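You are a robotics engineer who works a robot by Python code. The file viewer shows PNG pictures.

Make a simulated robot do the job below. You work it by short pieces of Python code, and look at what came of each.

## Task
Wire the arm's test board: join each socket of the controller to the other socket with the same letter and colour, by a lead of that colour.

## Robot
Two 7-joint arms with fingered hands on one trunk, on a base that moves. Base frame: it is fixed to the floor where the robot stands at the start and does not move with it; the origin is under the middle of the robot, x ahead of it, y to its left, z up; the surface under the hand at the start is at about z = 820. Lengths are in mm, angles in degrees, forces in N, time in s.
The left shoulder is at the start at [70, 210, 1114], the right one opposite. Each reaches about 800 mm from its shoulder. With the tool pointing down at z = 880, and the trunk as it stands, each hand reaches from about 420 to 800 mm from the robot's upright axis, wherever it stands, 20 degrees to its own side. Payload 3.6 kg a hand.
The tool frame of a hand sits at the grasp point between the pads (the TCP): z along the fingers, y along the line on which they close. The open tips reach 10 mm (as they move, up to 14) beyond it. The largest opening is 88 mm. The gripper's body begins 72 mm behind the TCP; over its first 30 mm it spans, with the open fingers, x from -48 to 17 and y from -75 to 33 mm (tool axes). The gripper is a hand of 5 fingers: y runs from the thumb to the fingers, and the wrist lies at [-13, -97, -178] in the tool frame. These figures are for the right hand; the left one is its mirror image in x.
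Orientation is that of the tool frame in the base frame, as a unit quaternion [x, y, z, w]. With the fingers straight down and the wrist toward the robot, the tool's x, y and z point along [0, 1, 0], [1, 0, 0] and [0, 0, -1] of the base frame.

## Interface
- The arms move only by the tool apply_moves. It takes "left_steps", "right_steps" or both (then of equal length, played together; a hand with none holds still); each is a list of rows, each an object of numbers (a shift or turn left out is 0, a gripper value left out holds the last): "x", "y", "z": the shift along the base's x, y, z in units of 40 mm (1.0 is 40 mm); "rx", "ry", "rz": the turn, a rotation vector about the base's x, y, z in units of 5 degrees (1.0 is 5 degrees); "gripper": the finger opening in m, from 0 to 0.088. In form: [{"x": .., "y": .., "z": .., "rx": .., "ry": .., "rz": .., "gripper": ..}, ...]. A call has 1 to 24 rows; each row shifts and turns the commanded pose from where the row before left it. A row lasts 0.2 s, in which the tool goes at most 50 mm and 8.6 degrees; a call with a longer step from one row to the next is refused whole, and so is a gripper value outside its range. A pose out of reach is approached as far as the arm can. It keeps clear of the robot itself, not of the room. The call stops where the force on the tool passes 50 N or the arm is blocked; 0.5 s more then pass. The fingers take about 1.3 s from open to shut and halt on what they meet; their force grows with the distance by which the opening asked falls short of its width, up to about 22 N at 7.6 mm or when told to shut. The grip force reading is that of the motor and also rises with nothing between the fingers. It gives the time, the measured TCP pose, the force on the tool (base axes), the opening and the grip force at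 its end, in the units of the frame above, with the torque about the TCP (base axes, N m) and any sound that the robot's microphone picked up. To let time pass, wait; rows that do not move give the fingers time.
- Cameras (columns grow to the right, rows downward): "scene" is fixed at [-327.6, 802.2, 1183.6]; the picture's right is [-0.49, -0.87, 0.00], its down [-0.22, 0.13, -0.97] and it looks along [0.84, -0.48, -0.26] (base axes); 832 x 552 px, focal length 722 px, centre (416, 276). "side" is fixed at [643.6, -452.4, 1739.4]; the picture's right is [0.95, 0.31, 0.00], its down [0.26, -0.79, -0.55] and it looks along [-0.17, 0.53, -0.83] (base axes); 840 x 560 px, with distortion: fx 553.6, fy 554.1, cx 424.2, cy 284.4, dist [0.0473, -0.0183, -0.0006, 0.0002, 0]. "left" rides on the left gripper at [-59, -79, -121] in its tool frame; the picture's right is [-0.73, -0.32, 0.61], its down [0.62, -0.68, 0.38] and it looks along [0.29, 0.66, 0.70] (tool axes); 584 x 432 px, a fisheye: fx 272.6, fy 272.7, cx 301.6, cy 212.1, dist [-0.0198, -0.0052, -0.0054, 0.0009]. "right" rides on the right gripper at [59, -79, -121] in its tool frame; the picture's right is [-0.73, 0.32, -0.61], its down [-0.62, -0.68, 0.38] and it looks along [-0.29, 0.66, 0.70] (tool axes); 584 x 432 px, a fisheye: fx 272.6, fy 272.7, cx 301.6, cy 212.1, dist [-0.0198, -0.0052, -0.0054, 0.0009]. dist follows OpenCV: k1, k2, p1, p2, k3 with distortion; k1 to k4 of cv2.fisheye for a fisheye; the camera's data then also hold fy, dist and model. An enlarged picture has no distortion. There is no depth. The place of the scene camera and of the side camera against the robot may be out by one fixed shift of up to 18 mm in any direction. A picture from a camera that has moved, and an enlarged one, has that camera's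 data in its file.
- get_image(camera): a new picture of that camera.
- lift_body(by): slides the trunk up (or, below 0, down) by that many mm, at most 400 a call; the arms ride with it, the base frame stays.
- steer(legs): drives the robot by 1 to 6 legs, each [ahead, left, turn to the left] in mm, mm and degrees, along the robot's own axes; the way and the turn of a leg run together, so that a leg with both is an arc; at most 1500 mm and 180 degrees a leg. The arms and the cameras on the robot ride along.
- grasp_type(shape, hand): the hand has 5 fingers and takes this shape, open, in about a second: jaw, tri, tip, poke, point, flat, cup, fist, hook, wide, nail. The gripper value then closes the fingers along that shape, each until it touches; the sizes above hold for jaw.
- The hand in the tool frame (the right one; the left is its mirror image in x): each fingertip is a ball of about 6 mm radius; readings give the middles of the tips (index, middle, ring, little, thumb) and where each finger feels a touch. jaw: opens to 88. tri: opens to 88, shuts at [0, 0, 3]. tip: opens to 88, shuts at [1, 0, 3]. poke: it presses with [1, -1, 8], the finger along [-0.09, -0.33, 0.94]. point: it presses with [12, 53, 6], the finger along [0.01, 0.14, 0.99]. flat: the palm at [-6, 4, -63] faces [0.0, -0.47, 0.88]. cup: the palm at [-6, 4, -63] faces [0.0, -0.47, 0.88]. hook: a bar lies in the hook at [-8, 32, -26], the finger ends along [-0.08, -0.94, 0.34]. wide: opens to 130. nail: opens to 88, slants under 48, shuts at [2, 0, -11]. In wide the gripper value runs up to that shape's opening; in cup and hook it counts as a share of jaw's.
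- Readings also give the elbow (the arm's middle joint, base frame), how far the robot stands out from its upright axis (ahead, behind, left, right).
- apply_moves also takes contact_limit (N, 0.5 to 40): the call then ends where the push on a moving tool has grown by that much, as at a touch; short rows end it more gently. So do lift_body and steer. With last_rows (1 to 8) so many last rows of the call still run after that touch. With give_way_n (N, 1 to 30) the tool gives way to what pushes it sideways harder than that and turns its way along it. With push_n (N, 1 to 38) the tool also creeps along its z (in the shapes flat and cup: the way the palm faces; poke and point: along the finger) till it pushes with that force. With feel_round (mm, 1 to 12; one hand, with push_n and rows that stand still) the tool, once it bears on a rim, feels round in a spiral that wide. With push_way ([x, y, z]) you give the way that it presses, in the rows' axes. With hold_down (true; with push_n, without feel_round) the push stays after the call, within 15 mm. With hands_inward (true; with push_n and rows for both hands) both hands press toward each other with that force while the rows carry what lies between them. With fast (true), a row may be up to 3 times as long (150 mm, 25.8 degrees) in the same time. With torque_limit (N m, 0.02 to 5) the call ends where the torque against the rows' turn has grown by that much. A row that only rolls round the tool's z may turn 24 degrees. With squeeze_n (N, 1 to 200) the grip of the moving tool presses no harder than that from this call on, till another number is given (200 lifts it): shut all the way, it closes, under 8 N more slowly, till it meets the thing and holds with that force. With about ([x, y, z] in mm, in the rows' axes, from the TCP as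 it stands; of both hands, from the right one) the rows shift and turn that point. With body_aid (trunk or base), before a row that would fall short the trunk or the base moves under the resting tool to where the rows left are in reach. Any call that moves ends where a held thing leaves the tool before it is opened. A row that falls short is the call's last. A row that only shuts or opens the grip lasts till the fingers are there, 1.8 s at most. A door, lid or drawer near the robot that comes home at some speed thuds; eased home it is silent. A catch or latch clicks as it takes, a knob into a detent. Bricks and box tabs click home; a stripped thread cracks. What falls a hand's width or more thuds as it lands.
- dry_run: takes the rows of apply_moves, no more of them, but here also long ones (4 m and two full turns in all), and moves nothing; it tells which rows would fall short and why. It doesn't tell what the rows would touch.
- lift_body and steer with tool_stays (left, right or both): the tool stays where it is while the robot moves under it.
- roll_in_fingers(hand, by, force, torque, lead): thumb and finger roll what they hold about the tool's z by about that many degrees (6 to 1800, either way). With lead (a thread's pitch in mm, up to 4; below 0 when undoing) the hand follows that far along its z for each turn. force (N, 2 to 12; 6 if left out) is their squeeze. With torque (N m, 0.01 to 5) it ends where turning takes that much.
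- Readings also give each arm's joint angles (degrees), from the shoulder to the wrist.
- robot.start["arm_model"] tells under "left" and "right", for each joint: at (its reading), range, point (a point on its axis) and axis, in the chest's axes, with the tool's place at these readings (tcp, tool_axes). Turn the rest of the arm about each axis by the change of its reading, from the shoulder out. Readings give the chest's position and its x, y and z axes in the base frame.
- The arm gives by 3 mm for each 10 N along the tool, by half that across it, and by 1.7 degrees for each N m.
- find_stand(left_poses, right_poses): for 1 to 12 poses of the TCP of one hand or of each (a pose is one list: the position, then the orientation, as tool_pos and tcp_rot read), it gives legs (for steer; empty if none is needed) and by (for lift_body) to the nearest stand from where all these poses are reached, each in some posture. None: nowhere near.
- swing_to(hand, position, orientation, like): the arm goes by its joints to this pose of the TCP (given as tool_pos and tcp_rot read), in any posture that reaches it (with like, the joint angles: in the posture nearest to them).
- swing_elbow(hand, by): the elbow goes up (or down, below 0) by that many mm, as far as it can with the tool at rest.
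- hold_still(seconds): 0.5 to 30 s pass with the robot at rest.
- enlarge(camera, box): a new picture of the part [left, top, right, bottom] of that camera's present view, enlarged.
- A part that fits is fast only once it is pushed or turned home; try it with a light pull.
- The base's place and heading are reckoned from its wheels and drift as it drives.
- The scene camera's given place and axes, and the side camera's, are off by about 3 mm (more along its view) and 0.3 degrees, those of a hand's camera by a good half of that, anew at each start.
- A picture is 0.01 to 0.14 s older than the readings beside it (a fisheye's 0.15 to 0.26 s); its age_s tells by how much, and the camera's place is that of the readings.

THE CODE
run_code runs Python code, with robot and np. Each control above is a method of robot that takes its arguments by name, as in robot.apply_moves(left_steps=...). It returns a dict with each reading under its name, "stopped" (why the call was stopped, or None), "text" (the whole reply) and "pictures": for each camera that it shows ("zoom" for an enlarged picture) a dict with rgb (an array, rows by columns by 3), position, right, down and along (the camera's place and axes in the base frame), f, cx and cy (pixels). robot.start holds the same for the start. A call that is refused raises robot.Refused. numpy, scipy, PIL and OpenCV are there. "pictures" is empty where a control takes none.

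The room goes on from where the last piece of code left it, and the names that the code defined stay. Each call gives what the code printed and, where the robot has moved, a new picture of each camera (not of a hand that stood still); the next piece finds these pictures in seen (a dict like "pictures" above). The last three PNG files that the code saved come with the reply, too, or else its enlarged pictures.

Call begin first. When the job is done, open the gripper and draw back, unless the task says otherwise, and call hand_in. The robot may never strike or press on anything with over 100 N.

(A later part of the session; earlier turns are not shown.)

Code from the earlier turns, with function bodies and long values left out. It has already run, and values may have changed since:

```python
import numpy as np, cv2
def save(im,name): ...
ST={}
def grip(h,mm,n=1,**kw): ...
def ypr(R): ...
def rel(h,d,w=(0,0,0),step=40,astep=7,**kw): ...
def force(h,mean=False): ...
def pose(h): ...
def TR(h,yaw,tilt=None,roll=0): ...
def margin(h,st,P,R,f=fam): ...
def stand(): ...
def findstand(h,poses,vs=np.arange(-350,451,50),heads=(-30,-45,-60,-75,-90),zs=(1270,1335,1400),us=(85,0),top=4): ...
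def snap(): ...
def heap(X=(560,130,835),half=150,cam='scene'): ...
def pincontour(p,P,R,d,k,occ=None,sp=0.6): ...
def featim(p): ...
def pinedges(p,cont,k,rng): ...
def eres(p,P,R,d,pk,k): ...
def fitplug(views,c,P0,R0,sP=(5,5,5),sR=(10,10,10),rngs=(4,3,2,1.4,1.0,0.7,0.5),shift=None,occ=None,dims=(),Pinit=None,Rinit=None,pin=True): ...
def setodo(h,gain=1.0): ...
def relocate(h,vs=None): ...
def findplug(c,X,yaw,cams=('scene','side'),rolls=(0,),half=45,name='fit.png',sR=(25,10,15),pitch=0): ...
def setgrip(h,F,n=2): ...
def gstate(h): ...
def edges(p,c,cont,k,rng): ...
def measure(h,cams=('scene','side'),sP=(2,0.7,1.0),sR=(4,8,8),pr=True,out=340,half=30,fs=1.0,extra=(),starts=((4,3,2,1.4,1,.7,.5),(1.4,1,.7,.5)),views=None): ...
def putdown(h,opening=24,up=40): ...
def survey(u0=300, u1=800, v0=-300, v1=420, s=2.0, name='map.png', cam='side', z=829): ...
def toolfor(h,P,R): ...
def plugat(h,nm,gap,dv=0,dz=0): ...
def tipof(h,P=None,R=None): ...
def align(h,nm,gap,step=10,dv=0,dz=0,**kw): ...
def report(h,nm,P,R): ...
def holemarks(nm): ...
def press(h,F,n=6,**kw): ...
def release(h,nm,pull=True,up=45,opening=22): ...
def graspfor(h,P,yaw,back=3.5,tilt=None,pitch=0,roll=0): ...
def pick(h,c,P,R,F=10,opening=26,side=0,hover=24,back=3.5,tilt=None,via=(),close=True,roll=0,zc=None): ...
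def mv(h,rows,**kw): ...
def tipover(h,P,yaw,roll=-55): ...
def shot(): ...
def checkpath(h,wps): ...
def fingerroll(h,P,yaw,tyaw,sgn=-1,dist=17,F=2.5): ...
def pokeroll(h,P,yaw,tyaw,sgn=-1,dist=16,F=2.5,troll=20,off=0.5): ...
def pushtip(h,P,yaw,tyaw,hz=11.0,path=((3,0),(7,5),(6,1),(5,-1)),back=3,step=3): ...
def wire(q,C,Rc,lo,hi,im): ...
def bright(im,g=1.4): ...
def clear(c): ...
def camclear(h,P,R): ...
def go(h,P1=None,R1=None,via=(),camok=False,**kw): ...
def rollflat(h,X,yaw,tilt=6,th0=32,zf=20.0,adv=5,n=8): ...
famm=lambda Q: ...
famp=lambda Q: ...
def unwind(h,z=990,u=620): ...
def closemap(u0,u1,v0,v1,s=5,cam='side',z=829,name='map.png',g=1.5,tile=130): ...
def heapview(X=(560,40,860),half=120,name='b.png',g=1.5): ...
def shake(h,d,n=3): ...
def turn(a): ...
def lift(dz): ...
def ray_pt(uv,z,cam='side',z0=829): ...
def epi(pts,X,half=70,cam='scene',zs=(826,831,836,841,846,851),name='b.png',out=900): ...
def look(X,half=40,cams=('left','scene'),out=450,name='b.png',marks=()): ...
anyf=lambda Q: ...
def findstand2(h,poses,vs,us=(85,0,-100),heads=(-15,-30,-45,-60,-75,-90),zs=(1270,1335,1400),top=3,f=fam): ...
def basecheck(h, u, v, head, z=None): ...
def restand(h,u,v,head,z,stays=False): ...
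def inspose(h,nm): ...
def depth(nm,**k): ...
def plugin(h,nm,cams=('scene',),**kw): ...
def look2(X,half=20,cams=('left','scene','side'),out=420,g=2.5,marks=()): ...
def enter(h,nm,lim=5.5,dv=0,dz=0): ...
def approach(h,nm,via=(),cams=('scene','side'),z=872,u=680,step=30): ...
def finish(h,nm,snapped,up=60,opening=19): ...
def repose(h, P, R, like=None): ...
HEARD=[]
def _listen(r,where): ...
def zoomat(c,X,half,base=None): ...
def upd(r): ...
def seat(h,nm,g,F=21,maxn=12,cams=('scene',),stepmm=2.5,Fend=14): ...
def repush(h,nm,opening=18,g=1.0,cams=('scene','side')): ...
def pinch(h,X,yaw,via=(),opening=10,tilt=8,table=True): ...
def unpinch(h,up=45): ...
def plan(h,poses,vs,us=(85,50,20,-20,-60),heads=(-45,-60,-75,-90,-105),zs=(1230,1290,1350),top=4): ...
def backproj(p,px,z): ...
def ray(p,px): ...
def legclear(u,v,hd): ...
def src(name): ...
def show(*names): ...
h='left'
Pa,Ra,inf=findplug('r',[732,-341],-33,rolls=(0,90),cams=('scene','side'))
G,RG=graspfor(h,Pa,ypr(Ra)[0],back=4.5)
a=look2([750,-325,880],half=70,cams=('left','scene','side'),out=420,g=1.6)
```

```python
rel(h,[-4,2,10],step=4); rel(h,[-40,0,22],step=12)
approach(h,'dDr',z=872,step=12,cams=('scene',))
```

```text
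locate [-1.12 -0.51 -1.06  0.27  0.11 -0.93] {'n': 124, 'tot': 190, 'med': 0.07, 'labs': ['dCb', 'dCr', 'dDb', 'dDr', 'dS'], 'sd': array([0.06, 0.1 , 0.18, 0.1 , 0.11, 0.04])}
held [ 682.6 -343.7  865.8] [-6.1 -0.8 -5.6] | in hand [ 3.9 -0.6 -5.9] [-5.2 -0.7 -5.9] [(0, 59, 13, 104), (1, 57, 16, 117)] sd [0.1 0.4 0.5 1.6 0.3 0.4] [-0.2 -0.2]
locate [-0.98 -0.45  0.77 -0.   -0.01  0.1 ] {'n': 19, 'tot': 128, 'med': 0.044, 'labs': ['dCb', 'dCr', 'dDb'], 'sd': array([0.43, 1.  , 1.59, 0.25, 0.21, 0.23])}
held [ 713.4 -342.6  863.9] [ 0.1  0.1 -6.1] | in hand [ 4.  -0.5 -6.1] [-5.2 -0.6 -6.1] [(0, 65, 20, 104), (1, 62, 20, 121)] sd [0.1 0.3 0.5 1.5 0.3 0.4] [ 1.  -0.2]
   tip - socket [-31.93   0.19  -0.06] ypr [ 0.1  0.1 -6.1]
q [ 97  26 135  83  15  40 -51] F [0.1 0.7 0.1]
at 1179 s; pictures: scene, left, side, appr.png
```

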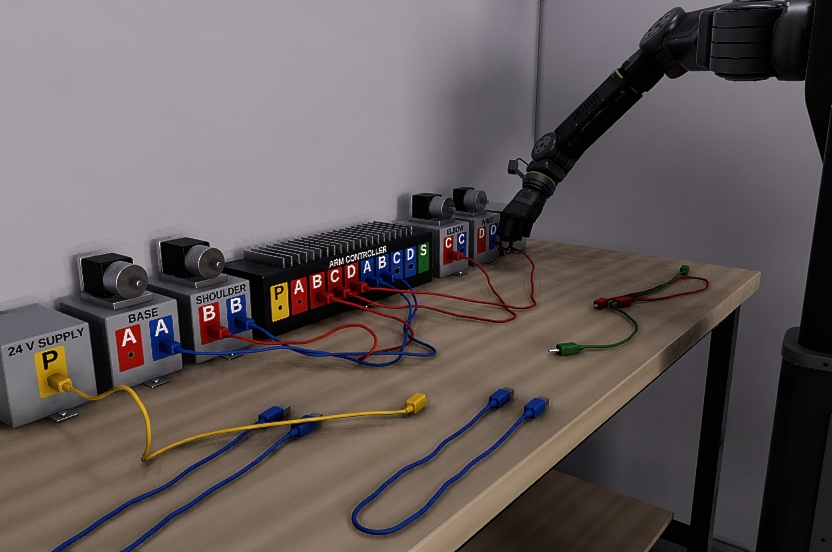

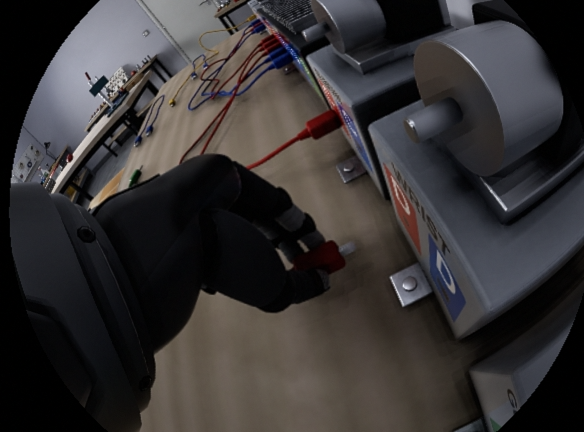

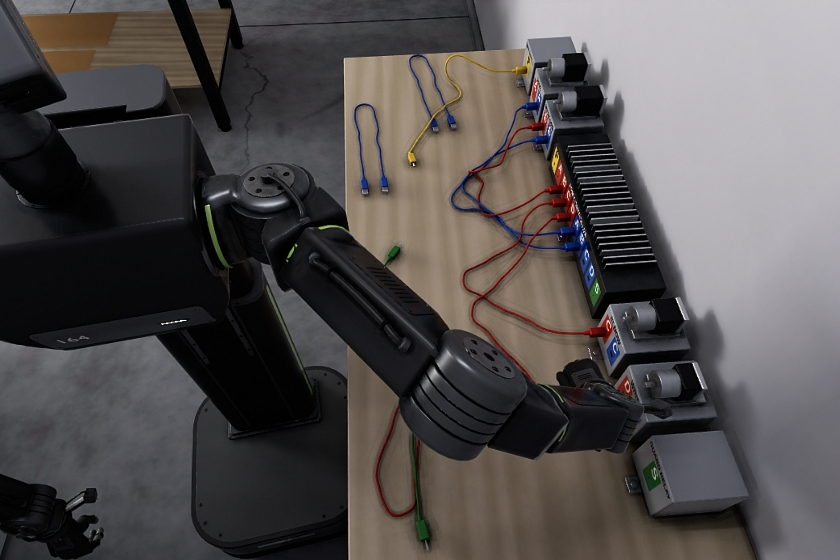

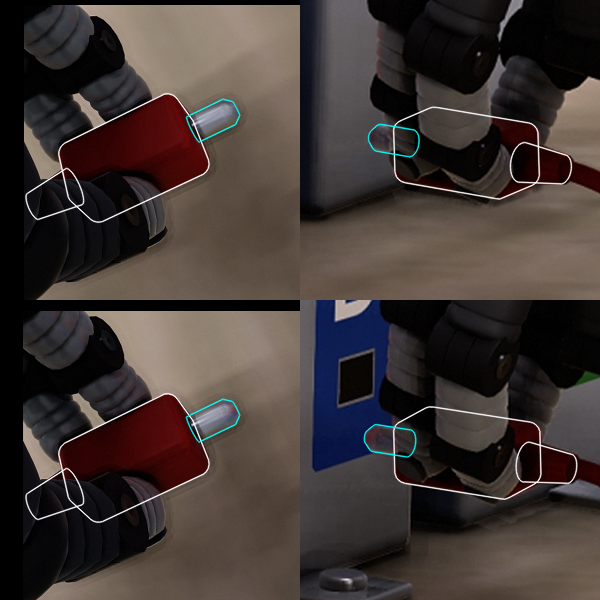

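```python
print(plugin(h,'dDr',cams=('scene',))); print(HEARD[-2:])
```

```text
tip - socket [-2.75 -0.37  0.14] ypr [-0.4  1.4 -4.4]
STOPPED: stopped in row 13 (left hand): touch
moved [ 6.5  1.  -2.5] F [-3.9 -0.5 -0.4]
dDr gap 6.28 off [ 0.2 -0.8] [-0.5  2.9 -1.7] [(0, 35, 0, 97)]  
dDr gap 6.46 off [-0.  0.] [ 0.3 -0.5 -1.8] [(0, 33, 0, 97)]     F [-5.5 -2.7 -0.1] tcp u 746.6
dDr gap 4.73 off [ 0.1 -0.3] [-0.2  1.4 -3.7] [(0, 45, 0, 97)]     F [-9.2 -0.6  1.1] tcp u 748.6
dDr gap 5.13 off [ 0.  -0.1] [ 0.1  0.7 -4.4] [(0, 41, 0, 97)]     F [-10.6  -1.6   1. ] tcp u 750.6
  >> heard: snap
dDr gap 2.55 off [ 0.1 -0.2] [ 0.   1.1 -4.4] [(0, 35, 0, 97)]     F [-8.1 -2.2  1.4] tcp u 753.0
dDr gap 0.36 off [ 0. -0.] [ 0.1  0.3 -5.1] [(0, 36, 0, 97)]     F [-9.7 -1.   1.6] tcp u 755.3
dDr gap 0.21 off [-0.   0.1] [ 0.2  0.  -5. ] [(0, 36, 0, 97)]     F [-16.1   0.5  -0.2] tcp u 757.3
dDr gap 0.45 off [-0.   0.1] [ 0.2 -0.1 -4.8] [(0, 54, 0, 97)]
(np.float64(0.21347309971417872), True)
[(1149.7, 'move', 'heard: snap'), (1190.7, 'move', 'heard: snap')]
at 1201 s; pictures: scene, left, side, held.png, seat.png, done.png
```

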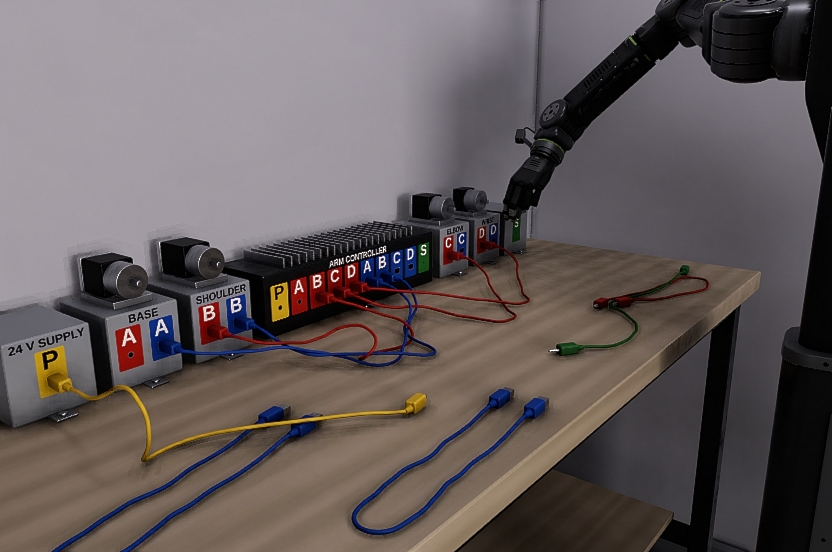

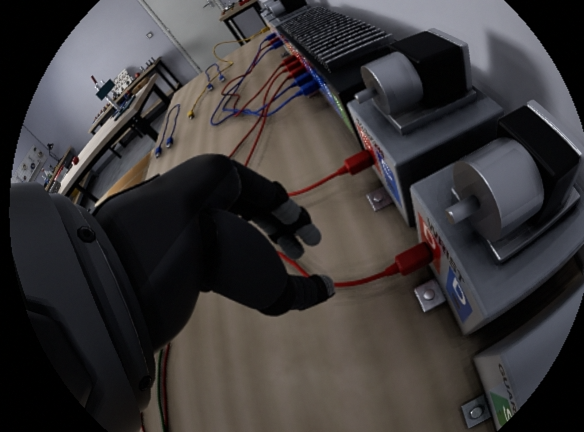

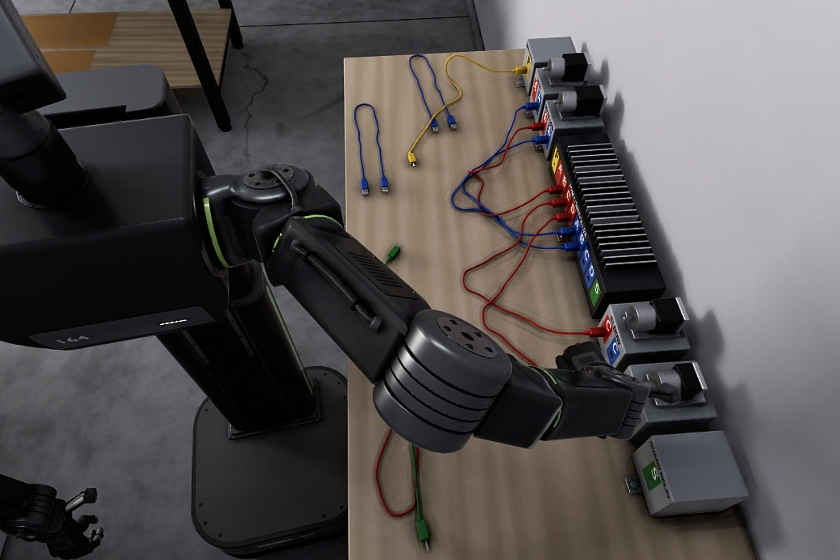

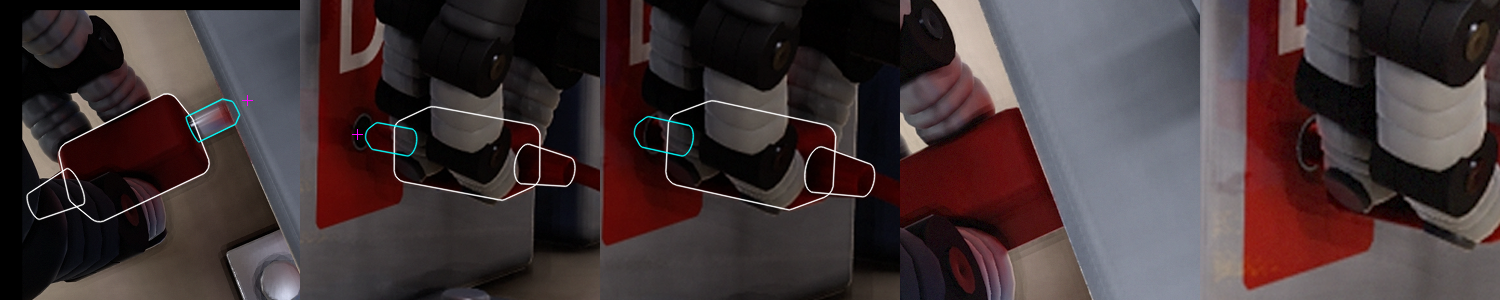

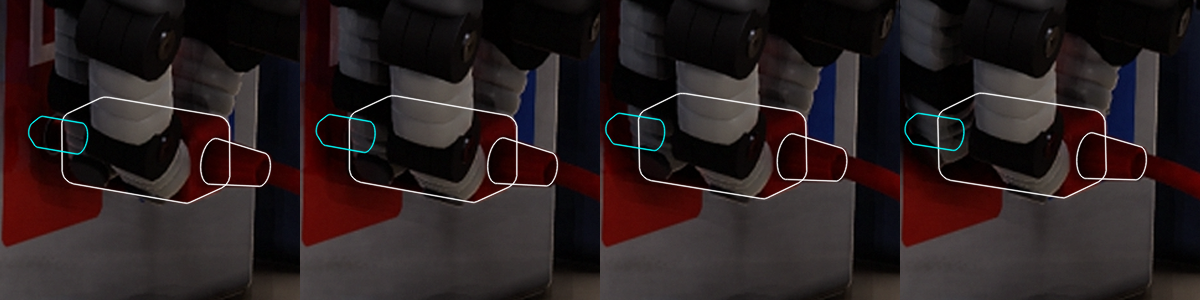

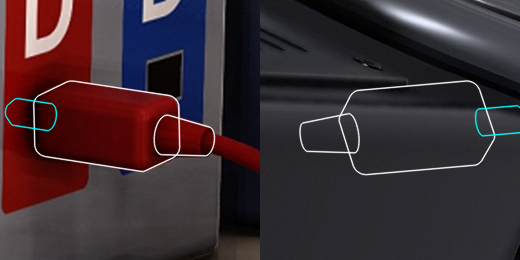

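```python
go(h,[600,60,960],TR(h,10),via=[([660,-330,950],TR(h,0))],q=True)
m=closemap(330,560,-580,60,s=2.2)
m2=closemap(370,500,-310,-170,s=6,name='map2.png')
```

```text
at 1204 s; pictures: scene, left, side, map.png, map2.png
```

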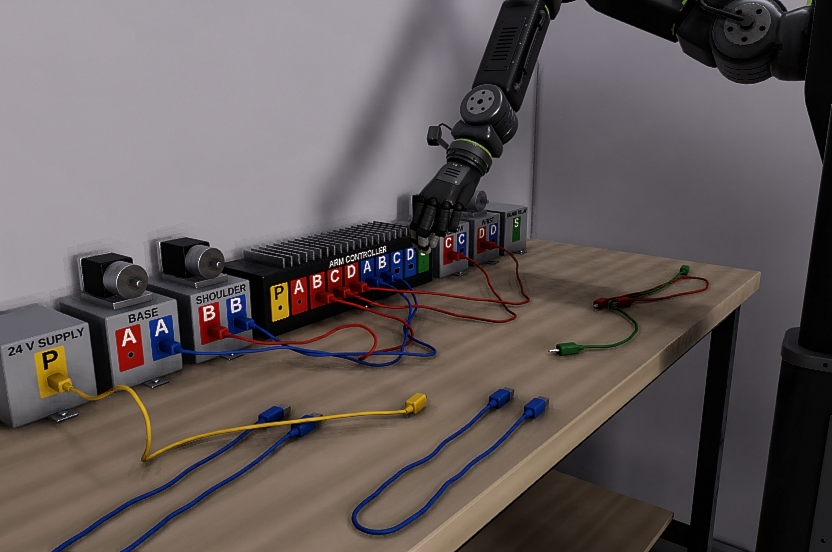

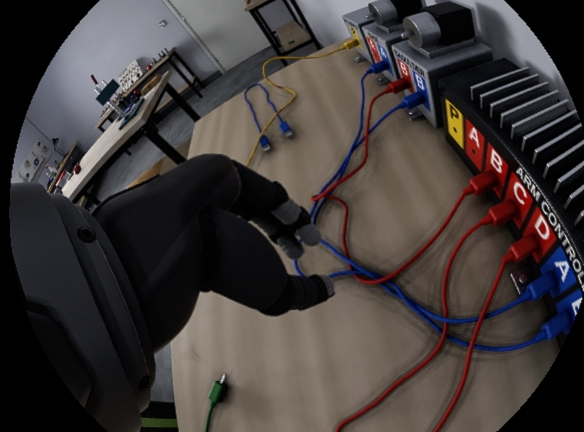

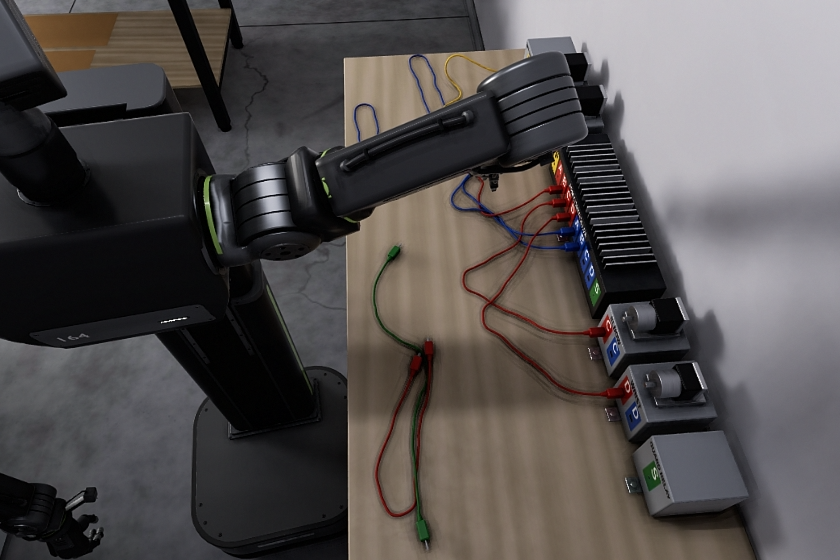

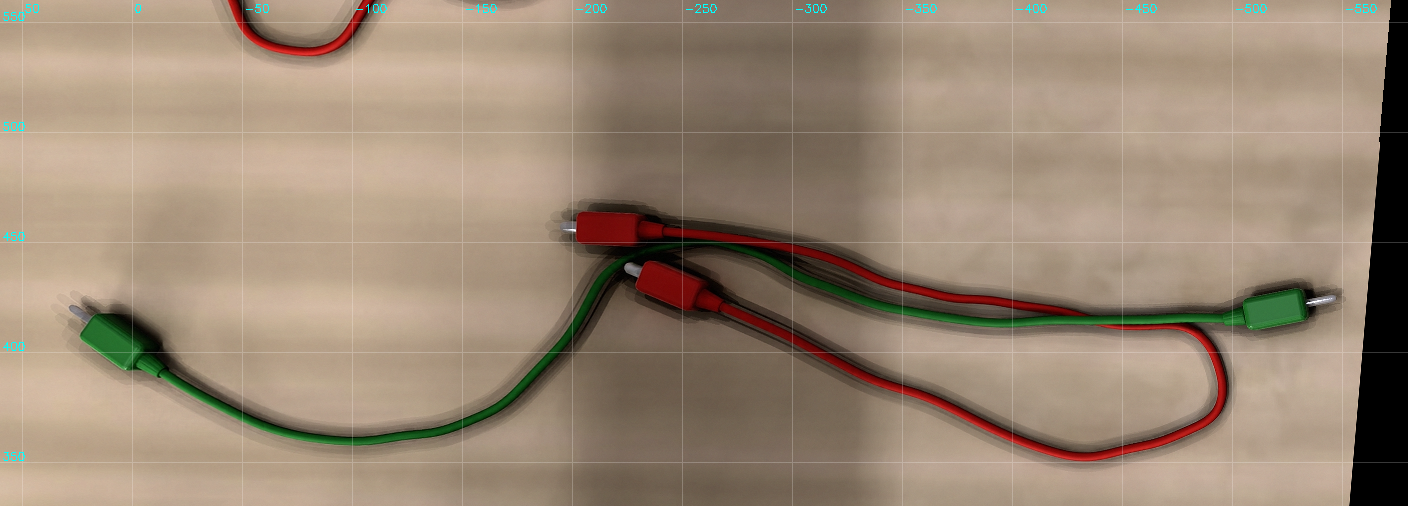

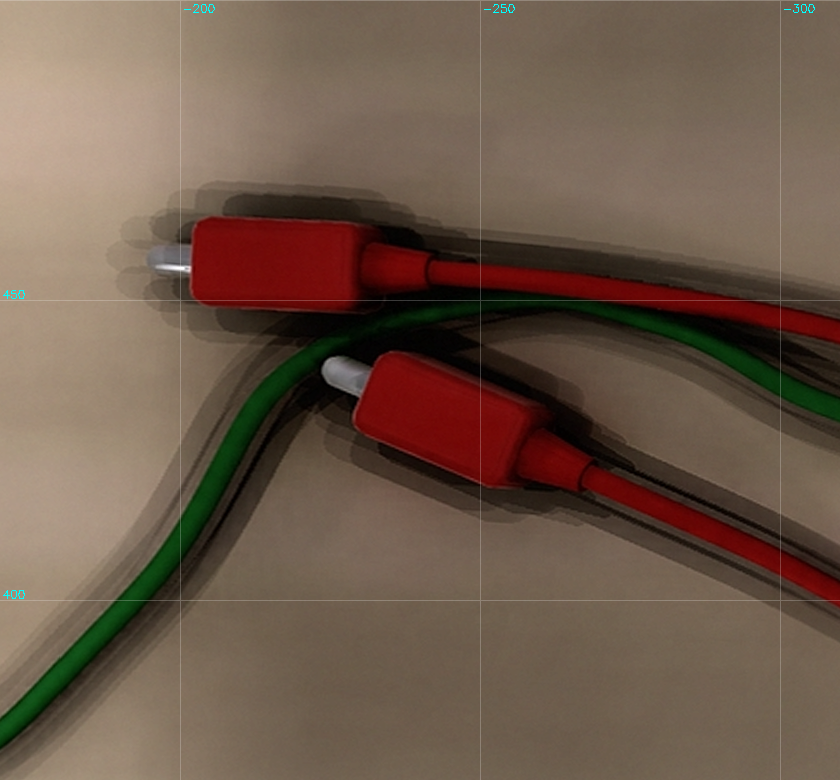

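```python
Pg,Rg,inf=findplug('g',[404.7,5.1],54,rolls=(0,90),cams=('scene','side'))
G,RG=graspfor(h,Pg,ypr(Rg)[0],back=4.5)
print(margin(h,stand(),G,RG), np.round(ST['left_joint angles']))
poses=[(G,RG),(np.array([420,-120,1080.]),TR(h,50)),(np.array([600,-150,980.]),TR(h,10))]+inspose(h,'cS')
print(plan(h,poses,vs=(-345,-280,-200,-120,-40),us=(50,20,-20,-60,-100,-140),heads=(-60,-75,-90),top=6))
Gq,RGq=graspfor(h,np.array([419.5,-520,829.5]),-79,back=4.5)
print(plan(h,[(Gq,RGq),(np.array([560,-500,920.]),TR(h,-40))]+inspose(h,'dS'),vs=(-345,-280,-200),us=(20,-20,-60,-100,-140),heads=(-75,-90,-105,-120),top=6))
```

```text
plug [404.6   5.4 829.1] [54.6 -0.2 -1.4] [(0, 96, 33, 144), (1, 114, 29, 135)] [ 0.   0.1 -0.  -0.1]
(np.float64(11.710027088557496), array([102.79,  77.94, 135.29, 127.27,  -8.55,  -9.23, -27.16])) [160.  60.  70. 117. -13.  -7. -78.]
[(15.0, -20, -40, -75, 1230), (12.7, -60, -200, -75, 1230), (12.4, -60, -280, -75, 1230), (11.8, -20, -40, -90, 1230), (10.5, -60, -280, -60, 1230), (10.4, -20, -120, -60, 1230)]
(-20, -40, -75, 1230)
[(6.3, 20, -280, -105, 1290), (6.3, -20, -345, -105, 1230), (5.6, -20, -345, -90, 1230), (5.0, 20, -280, -105, 1230), (3.4, 20, -345, -105, 1290), (2.1, 20, -345, -105, 1230)]
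(20, -280, -105, 1290)
at 1204 s; pictures: fit.png
```

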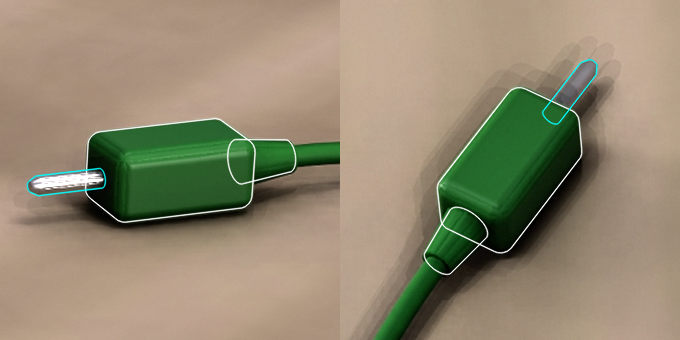

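```python
print(plan(h,[(G,RG),(G+[0,0,60],RG),(np.array([430,-100,1050.]),TR(h,45))],vs=(-280,-200,-120,-40,40),us=(20,-20,-60,-100,-140),heads=(-60,-75,-90),top=6))
print(plan(h,[(Gq,RGq),(np.array([480,-500,920.]),TR(h,-50))],vs=(-345,-280,-200),us=(-20,-60,-100,-140,-180),heads=(-75,-90,-105,-120),top=6))
print(plan(h,inspose(h,'dS'),vs=(-345,-280),us=(80,50,20),heads=(-75,-90,-105,-120),top=4))
```

```text
[(34.6, -140, -280, -75, 1230), (30.5, -140, -200, -75, 1230), (28.9, -140, -120, -90, 1230), (26.2, -100, -40, -90, 1230), (25.1, -100, -120, -90, 1230), (25.1, -100, -280, -75, 1230)]
(-140, -280, -75, 1230)
[(38.9, -180, -280, -120, 1230), (34.3, -180, -200, -120, 1230), (32.2, -140, -200, -120, 1230), (32.0, -180, -345, -105, 1230), (31.8, -140, -280, -120, 1230), (31.8, -180, -200, -105, 1290)]
(-180, -280, -120, 1230)
[(31.6, 80, -345, -105, 1230), (30.9, 80, -345, -90, 1230), (30.5, 50, -345, -105, 1230), (29.1, 50, -345, -90, 1230)]
(80, -345, -105, 1230)
at 1204 s; pictures: none, as the robot has not moved
```

```python
go(h,[640,-60,1000],TR(h,0),q=True)
restand(h,-120,-200,-80,1232)
print(np.round(ST['left_joint angles']))
go(h,[600,-50,930],TR(h,0),q=True)
relocate(h)
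print(np.round(ST['left_joint angles']), margin(h,stand(),G,RG))
ims=pick(h,'g',Pg,Rg,F=10,opening=26,back=4.5,via=[([440,0,910],TR(h,45))])
print(np.round(ST['left_joint angles']))
```

```text
drive None [-122.8 -200.1  -80. ]
stand [-123. -200.  -80. 1234.] hand [ 456.  -44. 1000.]
[140.  42.  93. 125. -10.  -1. -76.]
go left [600.1 -52.1 928.4] err [-0.1  2.1  1.6] [-0.  -0.  -0.1] q [128  60 110  86 -10  18 -72] F [-0.2 -1.2 -0.3]
locate [-4.65  1.03  0.45 -0.01 -0.01  0.07] {'n': 15, 'tot': 222, 'med': 0.434, 'labs': ['cAb', 'cBb', 'cCb', 'cDb', 'cDr'], 'sd': array([0.61, 0.59, 0.9 , 0.22, 0.24, 0.24])}
RELOCATE FAILED
[128.  60. 110.  86. -10.  18. -72.] (np.float64(32.60717823619302), array([137.39,  75.45, 108.54,  95.48, -18.09,  28.28, -23.31]))
hover fit [ 6.4 -2.8  0.1] [54.5 -1.  -0.2] [(0, 102, 41, 115)]
STOPPED: stopped in row 8 (left hand): touch
touch z 833.1 ['left_touch: [-, [11.3, 16.9, 9.7], -, -, -]']
low fit [ 0.9 -0.2  0.6] [(0, 100, 34, 137)]
t 1219.6 w 8.2 F 9.9 [[-6.7, 11.5, 4.3], [6.7, 11.7, 4.4], [0.4, -11.8, 2.5]] ['[[-6.3, 7.9, 3.9], [7.0, 8.8, 4.3], -, -, [0.3, -7.2, 3.3]]']
[116.  72. 122.  96.   1.  26. -38.]
at 1220 s; pictures: scene, right, left, side, fit.png
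```

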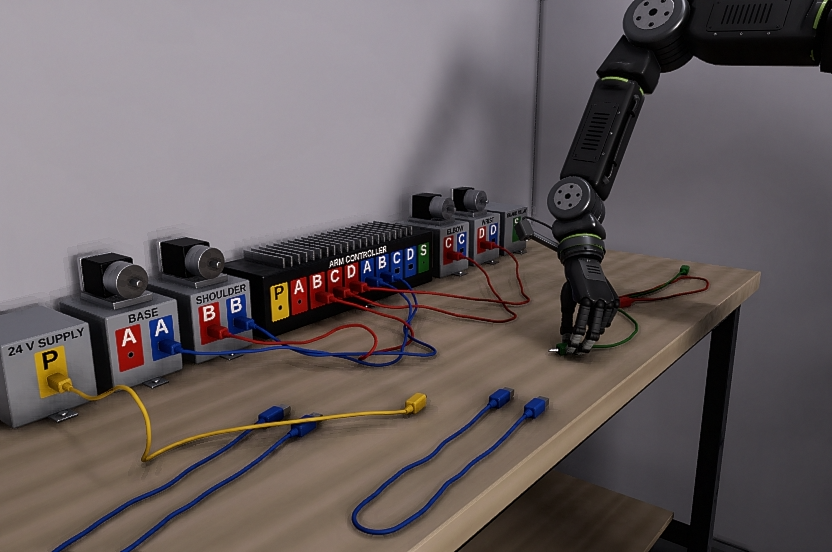

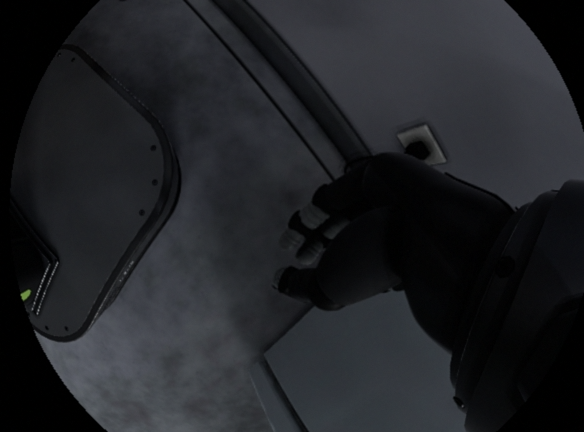

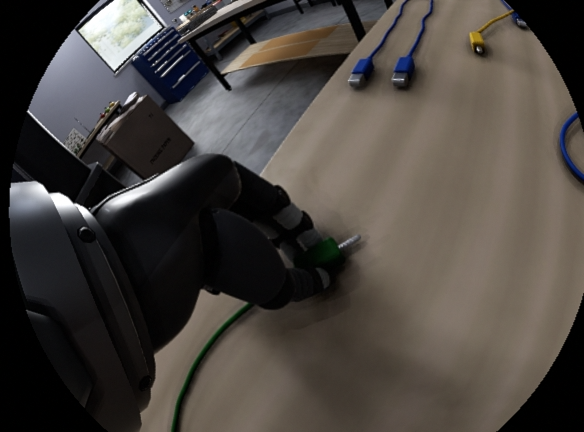

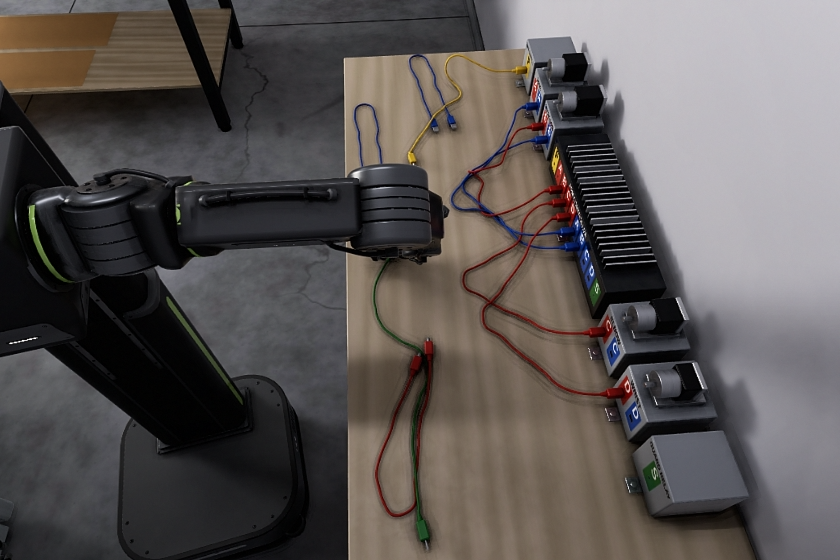

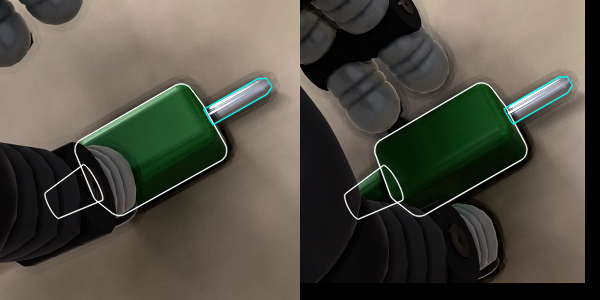

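```python
P,R=pose(h)
rel(h,[0,0,20],step=8)
go(h,[455,-135,1095],TR(h,45),via=[([420,-20,930],R),([440,-80,1020],TR(h,50))],step=18,q=True)
gstate(h); print(np.round(ST['left_joint angles']))
a=look2([440,-240,850],half=90,cams=('scene','side'),out=520,g=1.6); save(a,'b.png')
```

```text
t 1224.7 w 9.5 F 9.9 [[-7.6, 10.7, 3.2], [7.5, 11.0, 3.4], [1.6, -10.4, 3.3]] ['[[-7.6, 7.4, 2.5], [8.7, 7.8, 3.8], -, -, [0.9, -7.2, 3.1]]']
[136.  26.  96. 110.   7.  56. -55.]
at 1225 s; pictures: scene, left, side, b.png
```

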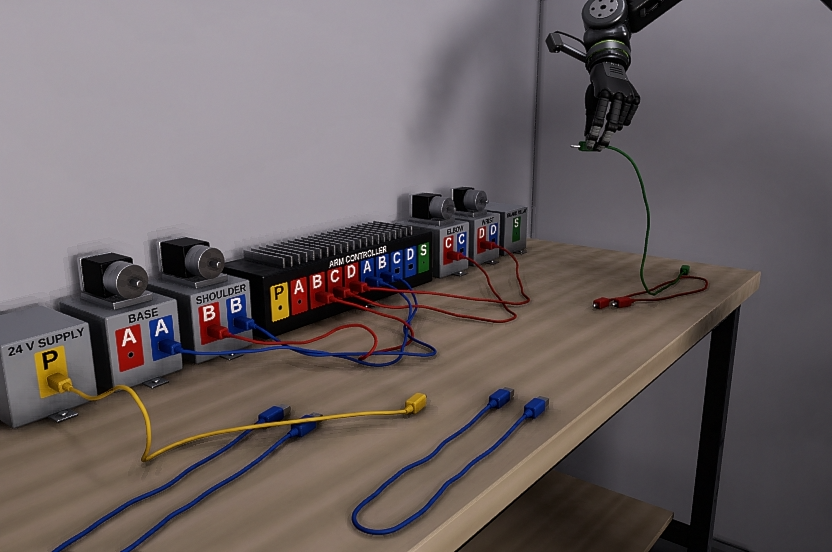

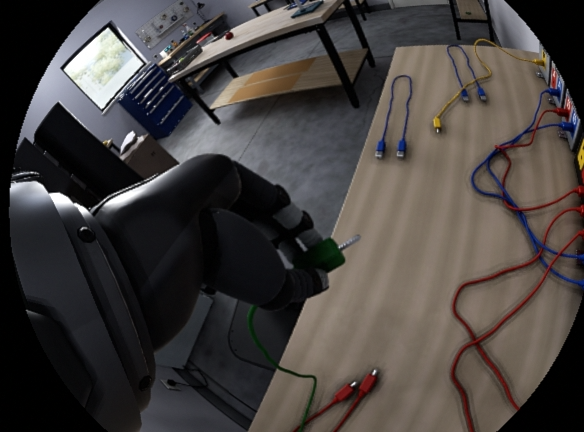

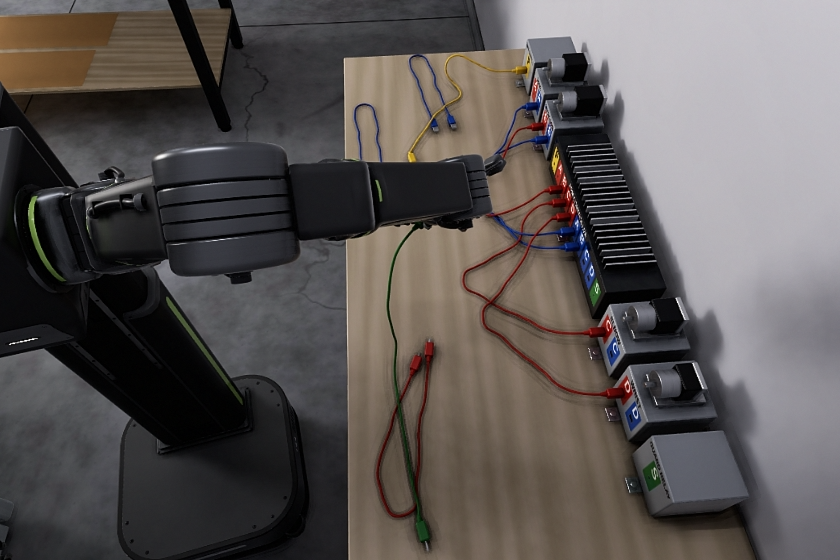

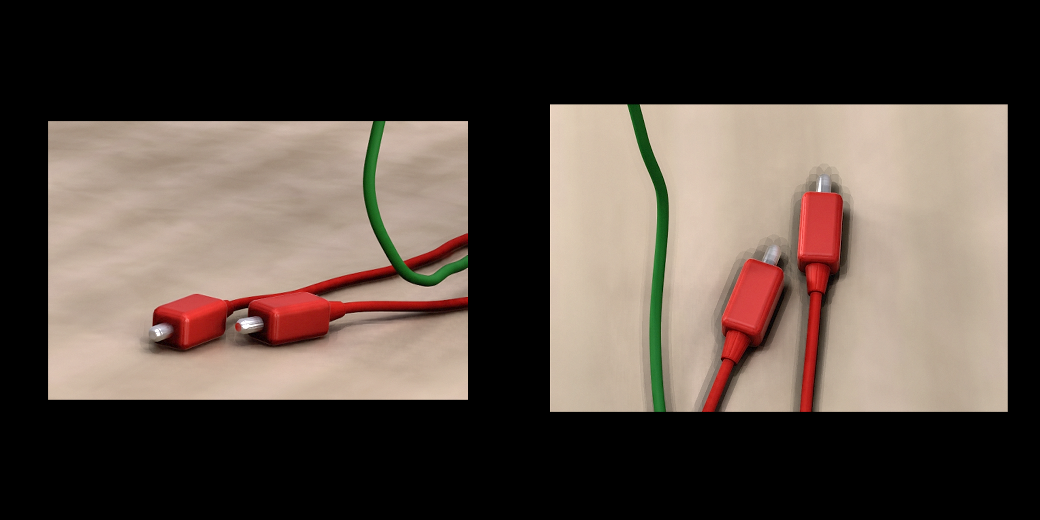

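```python
go(h,[490,-200,1070],TR(h,25),step=18,q=True)
restand(h,40,-220,-82,1232)
gstate(h)
go(h,[670,-160,925],TR(h,0),via=[([665,-190,990],TR(h,8))],step=18,q=True)
relocate(h); print(np.round(ST['left_joint angles']))
```

```text
drive None [  44.9 -221.7  -82.1]
stand [  45. -222.  -82. 1233.] hand [ 653. -245. 1068.]
t 1229.6 w 9.5 F 9.9 [[-7.6, 10.7, 3.2], [7.5, 11.0, 3.4], [1.6, -10.4, 3.3]] ['[[-7.2, 6.9, 2.9], [8.3, 8.9, 2.6], -, -, [1.1, -6.8, 3.3]]']
locate [-1.69  2.35  1.88 -0.32  0.06  0.49] {'n': 149, 'tot': 311, 'med': 0.049, 'labs': ['cAb', 'cBb', 'cCb', 'cDb', 'cS', 'dCb', 'dCr'], 'sd': array([0.1 , 0.16, 0.18, 0.09, 0.07, 0.03])}
[120.  44. 117. 112.  -4.   6. -66.]
at 1232 s; pictures: scene, right, left, side, 2098_zoom.png, 2099_zoom.png
```

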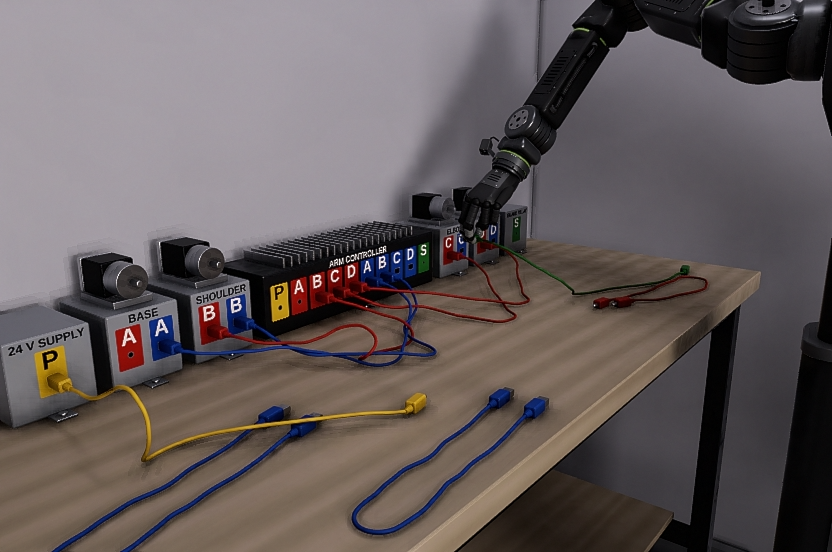

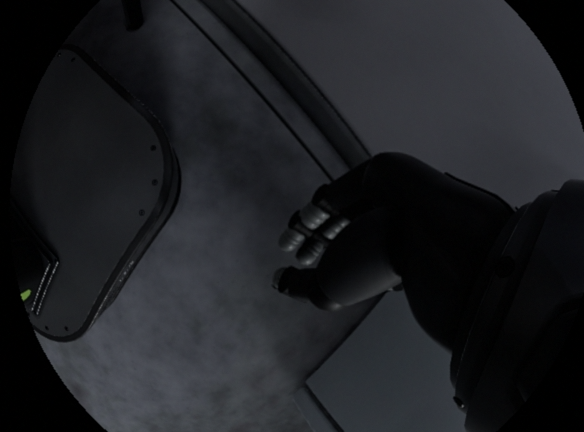

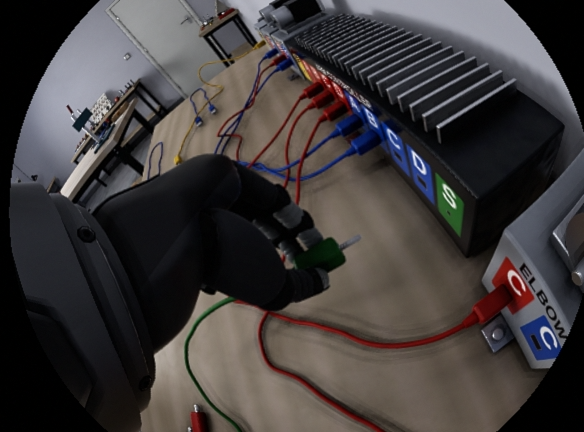

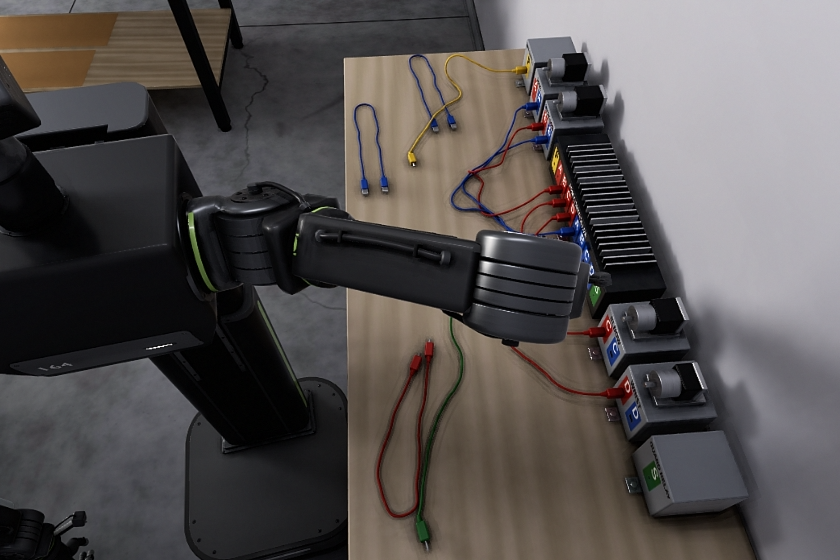

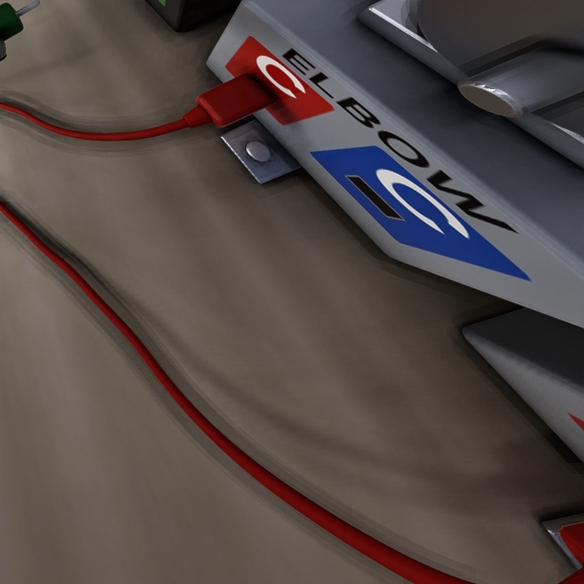

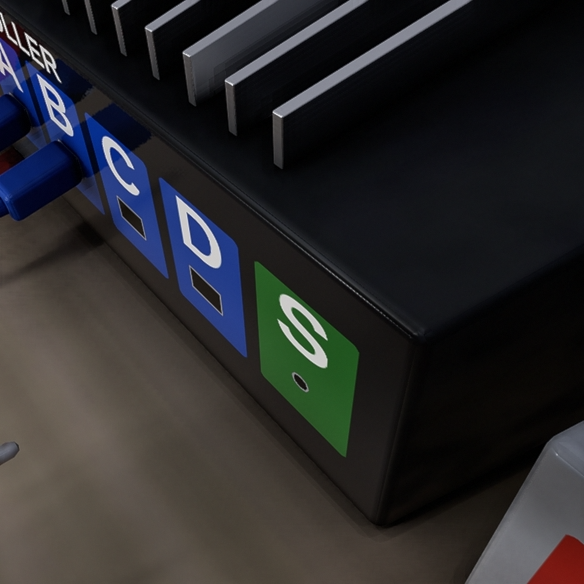

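```python
approach(h,'cS',z=880,step=12,cams=('scene',))
print([camclear(h,P,R) for P,R in inspose(h,'cS')])
```

```text
locate [ 1.28 -0.8   3.24  0.16 -0.    0.09] {'n': 153, 'tot': 261, 'med': 0.038, 'labs': ['cBb', 'cCb', 'cDb', 'cS', 'dCb', 'dCr'], 'sd': array([0.06, 0.09, 0.16, 0.1 , 0.07, 0.04])}
held [ 686.5 -150.5  876.2] [-1.3  0.9 -3.9] | in hand [ 4.8  1.  -6.9] [-1.4  0.9 -4.1] [(0, 67, 25, 119), (1, 71, 27, 129)] sd [0.1 0.4 0.6 1.2 0.2 0.4] [-0.1 -2.2]
locate [ 0.37  0.92 -1.39  0.06 -0.17  0.07] {'n': 103, 'tot': 217, 'med': 0.043, 'labs': ['cBb', 'cCb', 'cDb', 'dCb', 'dCr'], 'sd': array([0.06, 0.07, 0.31, 0.14, 0.08, 0.03])}
held [ 709.2 -149.8  863.3] [-0.1  0.3 -4. ] | in hand [ 4.8  0.9 -6.5] [-1.5  1.  -4. ] [(0, 68, 21, 119), (1, 57, 11, 129)] sd [0.1 0.4 0.5 1.3 0.3 0.3] [-0.3 -0.4]
   tip - socket [-31.69   0.85  -0.57] ypr [-0.1  0.3 -4. ]
q [107  52 128  97  -3  11 -63] F [-0.6 -0.3  0. ]
[np.float64(73.29507064671081), np.float64(29.464450715599696)]
at 1235 s; pictures: scene, left, side, appr.png
```

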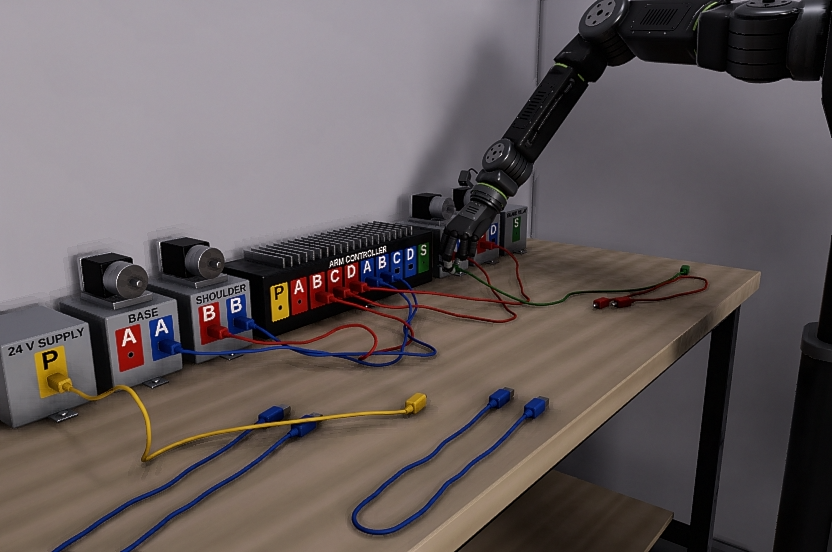

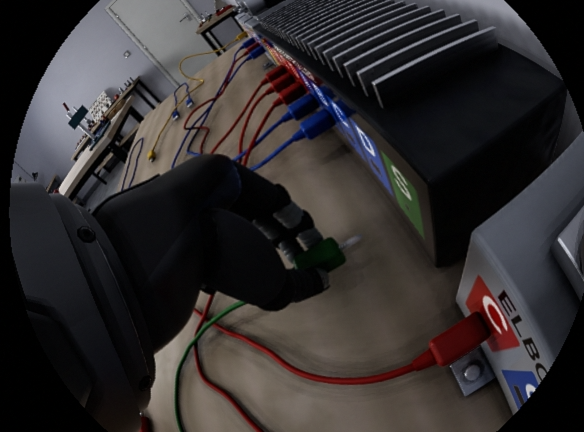

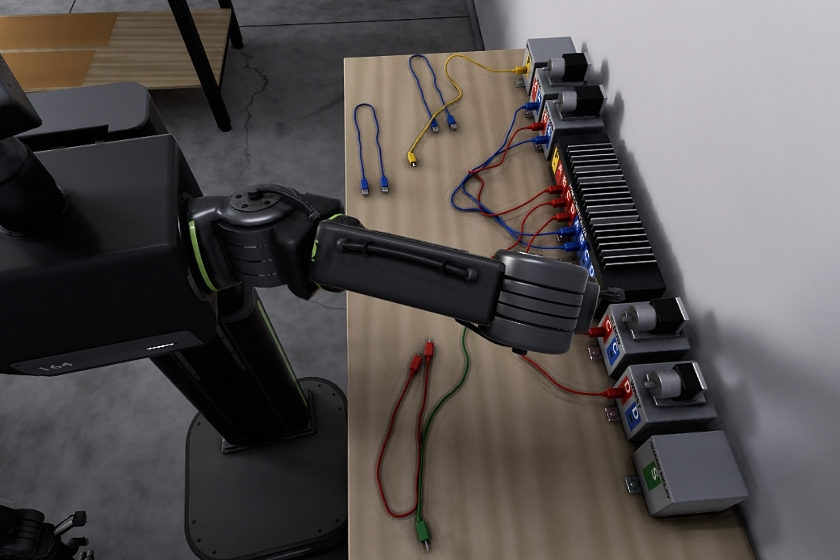

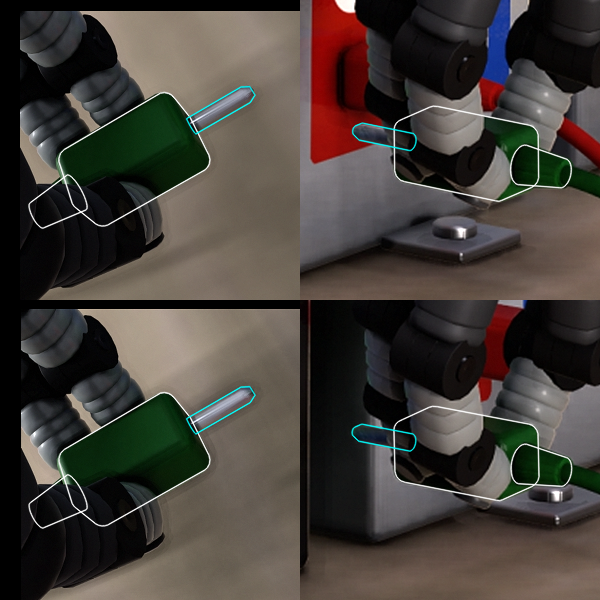

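```python
print(plugin(h,'cS',cams=('scene',))); print(HEARD[-2:])
```

```text
tip - socket [-3.05  0.05 -0.21] ypr [ 0.1 -0.2 -4.3]
STOPPED: stopped in row 20 (left hand): touch
moved [9.6 0.3 3.8] F [-2.4  1.3  0.2]
cS gap 6.85 off [ 0.2 -0.5] [-0.3  1.8 -2.1] [(0, 34, 0, 97)]  
cS gap 6.82 off [ 0.1 -0.2] [ 0.   0.7 -3.9] [(0, 35, 0, 96)]     F [-5.3  1.   1. ] tcp u 743.8
cS gap 5.64 off [ 0.1 -0.2] [ 0.1  0.6 -4.4] [(0, 36, 0, 96)]     F [-8.5  1.7  1.9] tcp u 746.0
cS gap 4.57 off [ 0.1 -0.2] [ 0.1  0.7 -4.5] [(0, 38, 0, 96)]     F [-12.6   2.1   1.9] tcp u 748.0
  >> heard: snap
cS gap 1.66 off [-0.1  0.2] [ 0.2 -0.2 -6.2] [(0, 32, 0, 96)]     F [-9.9  2.3  0.7] tcp u 749.6
cS gap 0.38 off [-0.  0.] [ 0.2  0.1 -5.7] [(0, 37, 0, 96)]     F [-9.3  1.5  2.4] tcp u 751.9
cS gap 0.26 off [-0.   0.1] [ 0.2  0.1 -5.3] [(0, 40, 0, 96)]     F [-14.2   0.1   1.5] tcp u 753.9
cS gap 0.6 off [-0.1  0.2] [ 0.   0.1 -5.6] [(0, 52, 0, 96)]
(np.float64(0.2593421478378559), True)
[(1190.7, 'move', 'heard: snap'), (1246.6, 'move', 'heard: snap')]
at 1256 s; pictures: scene, left, side, held.png, seat.png, done.png
```

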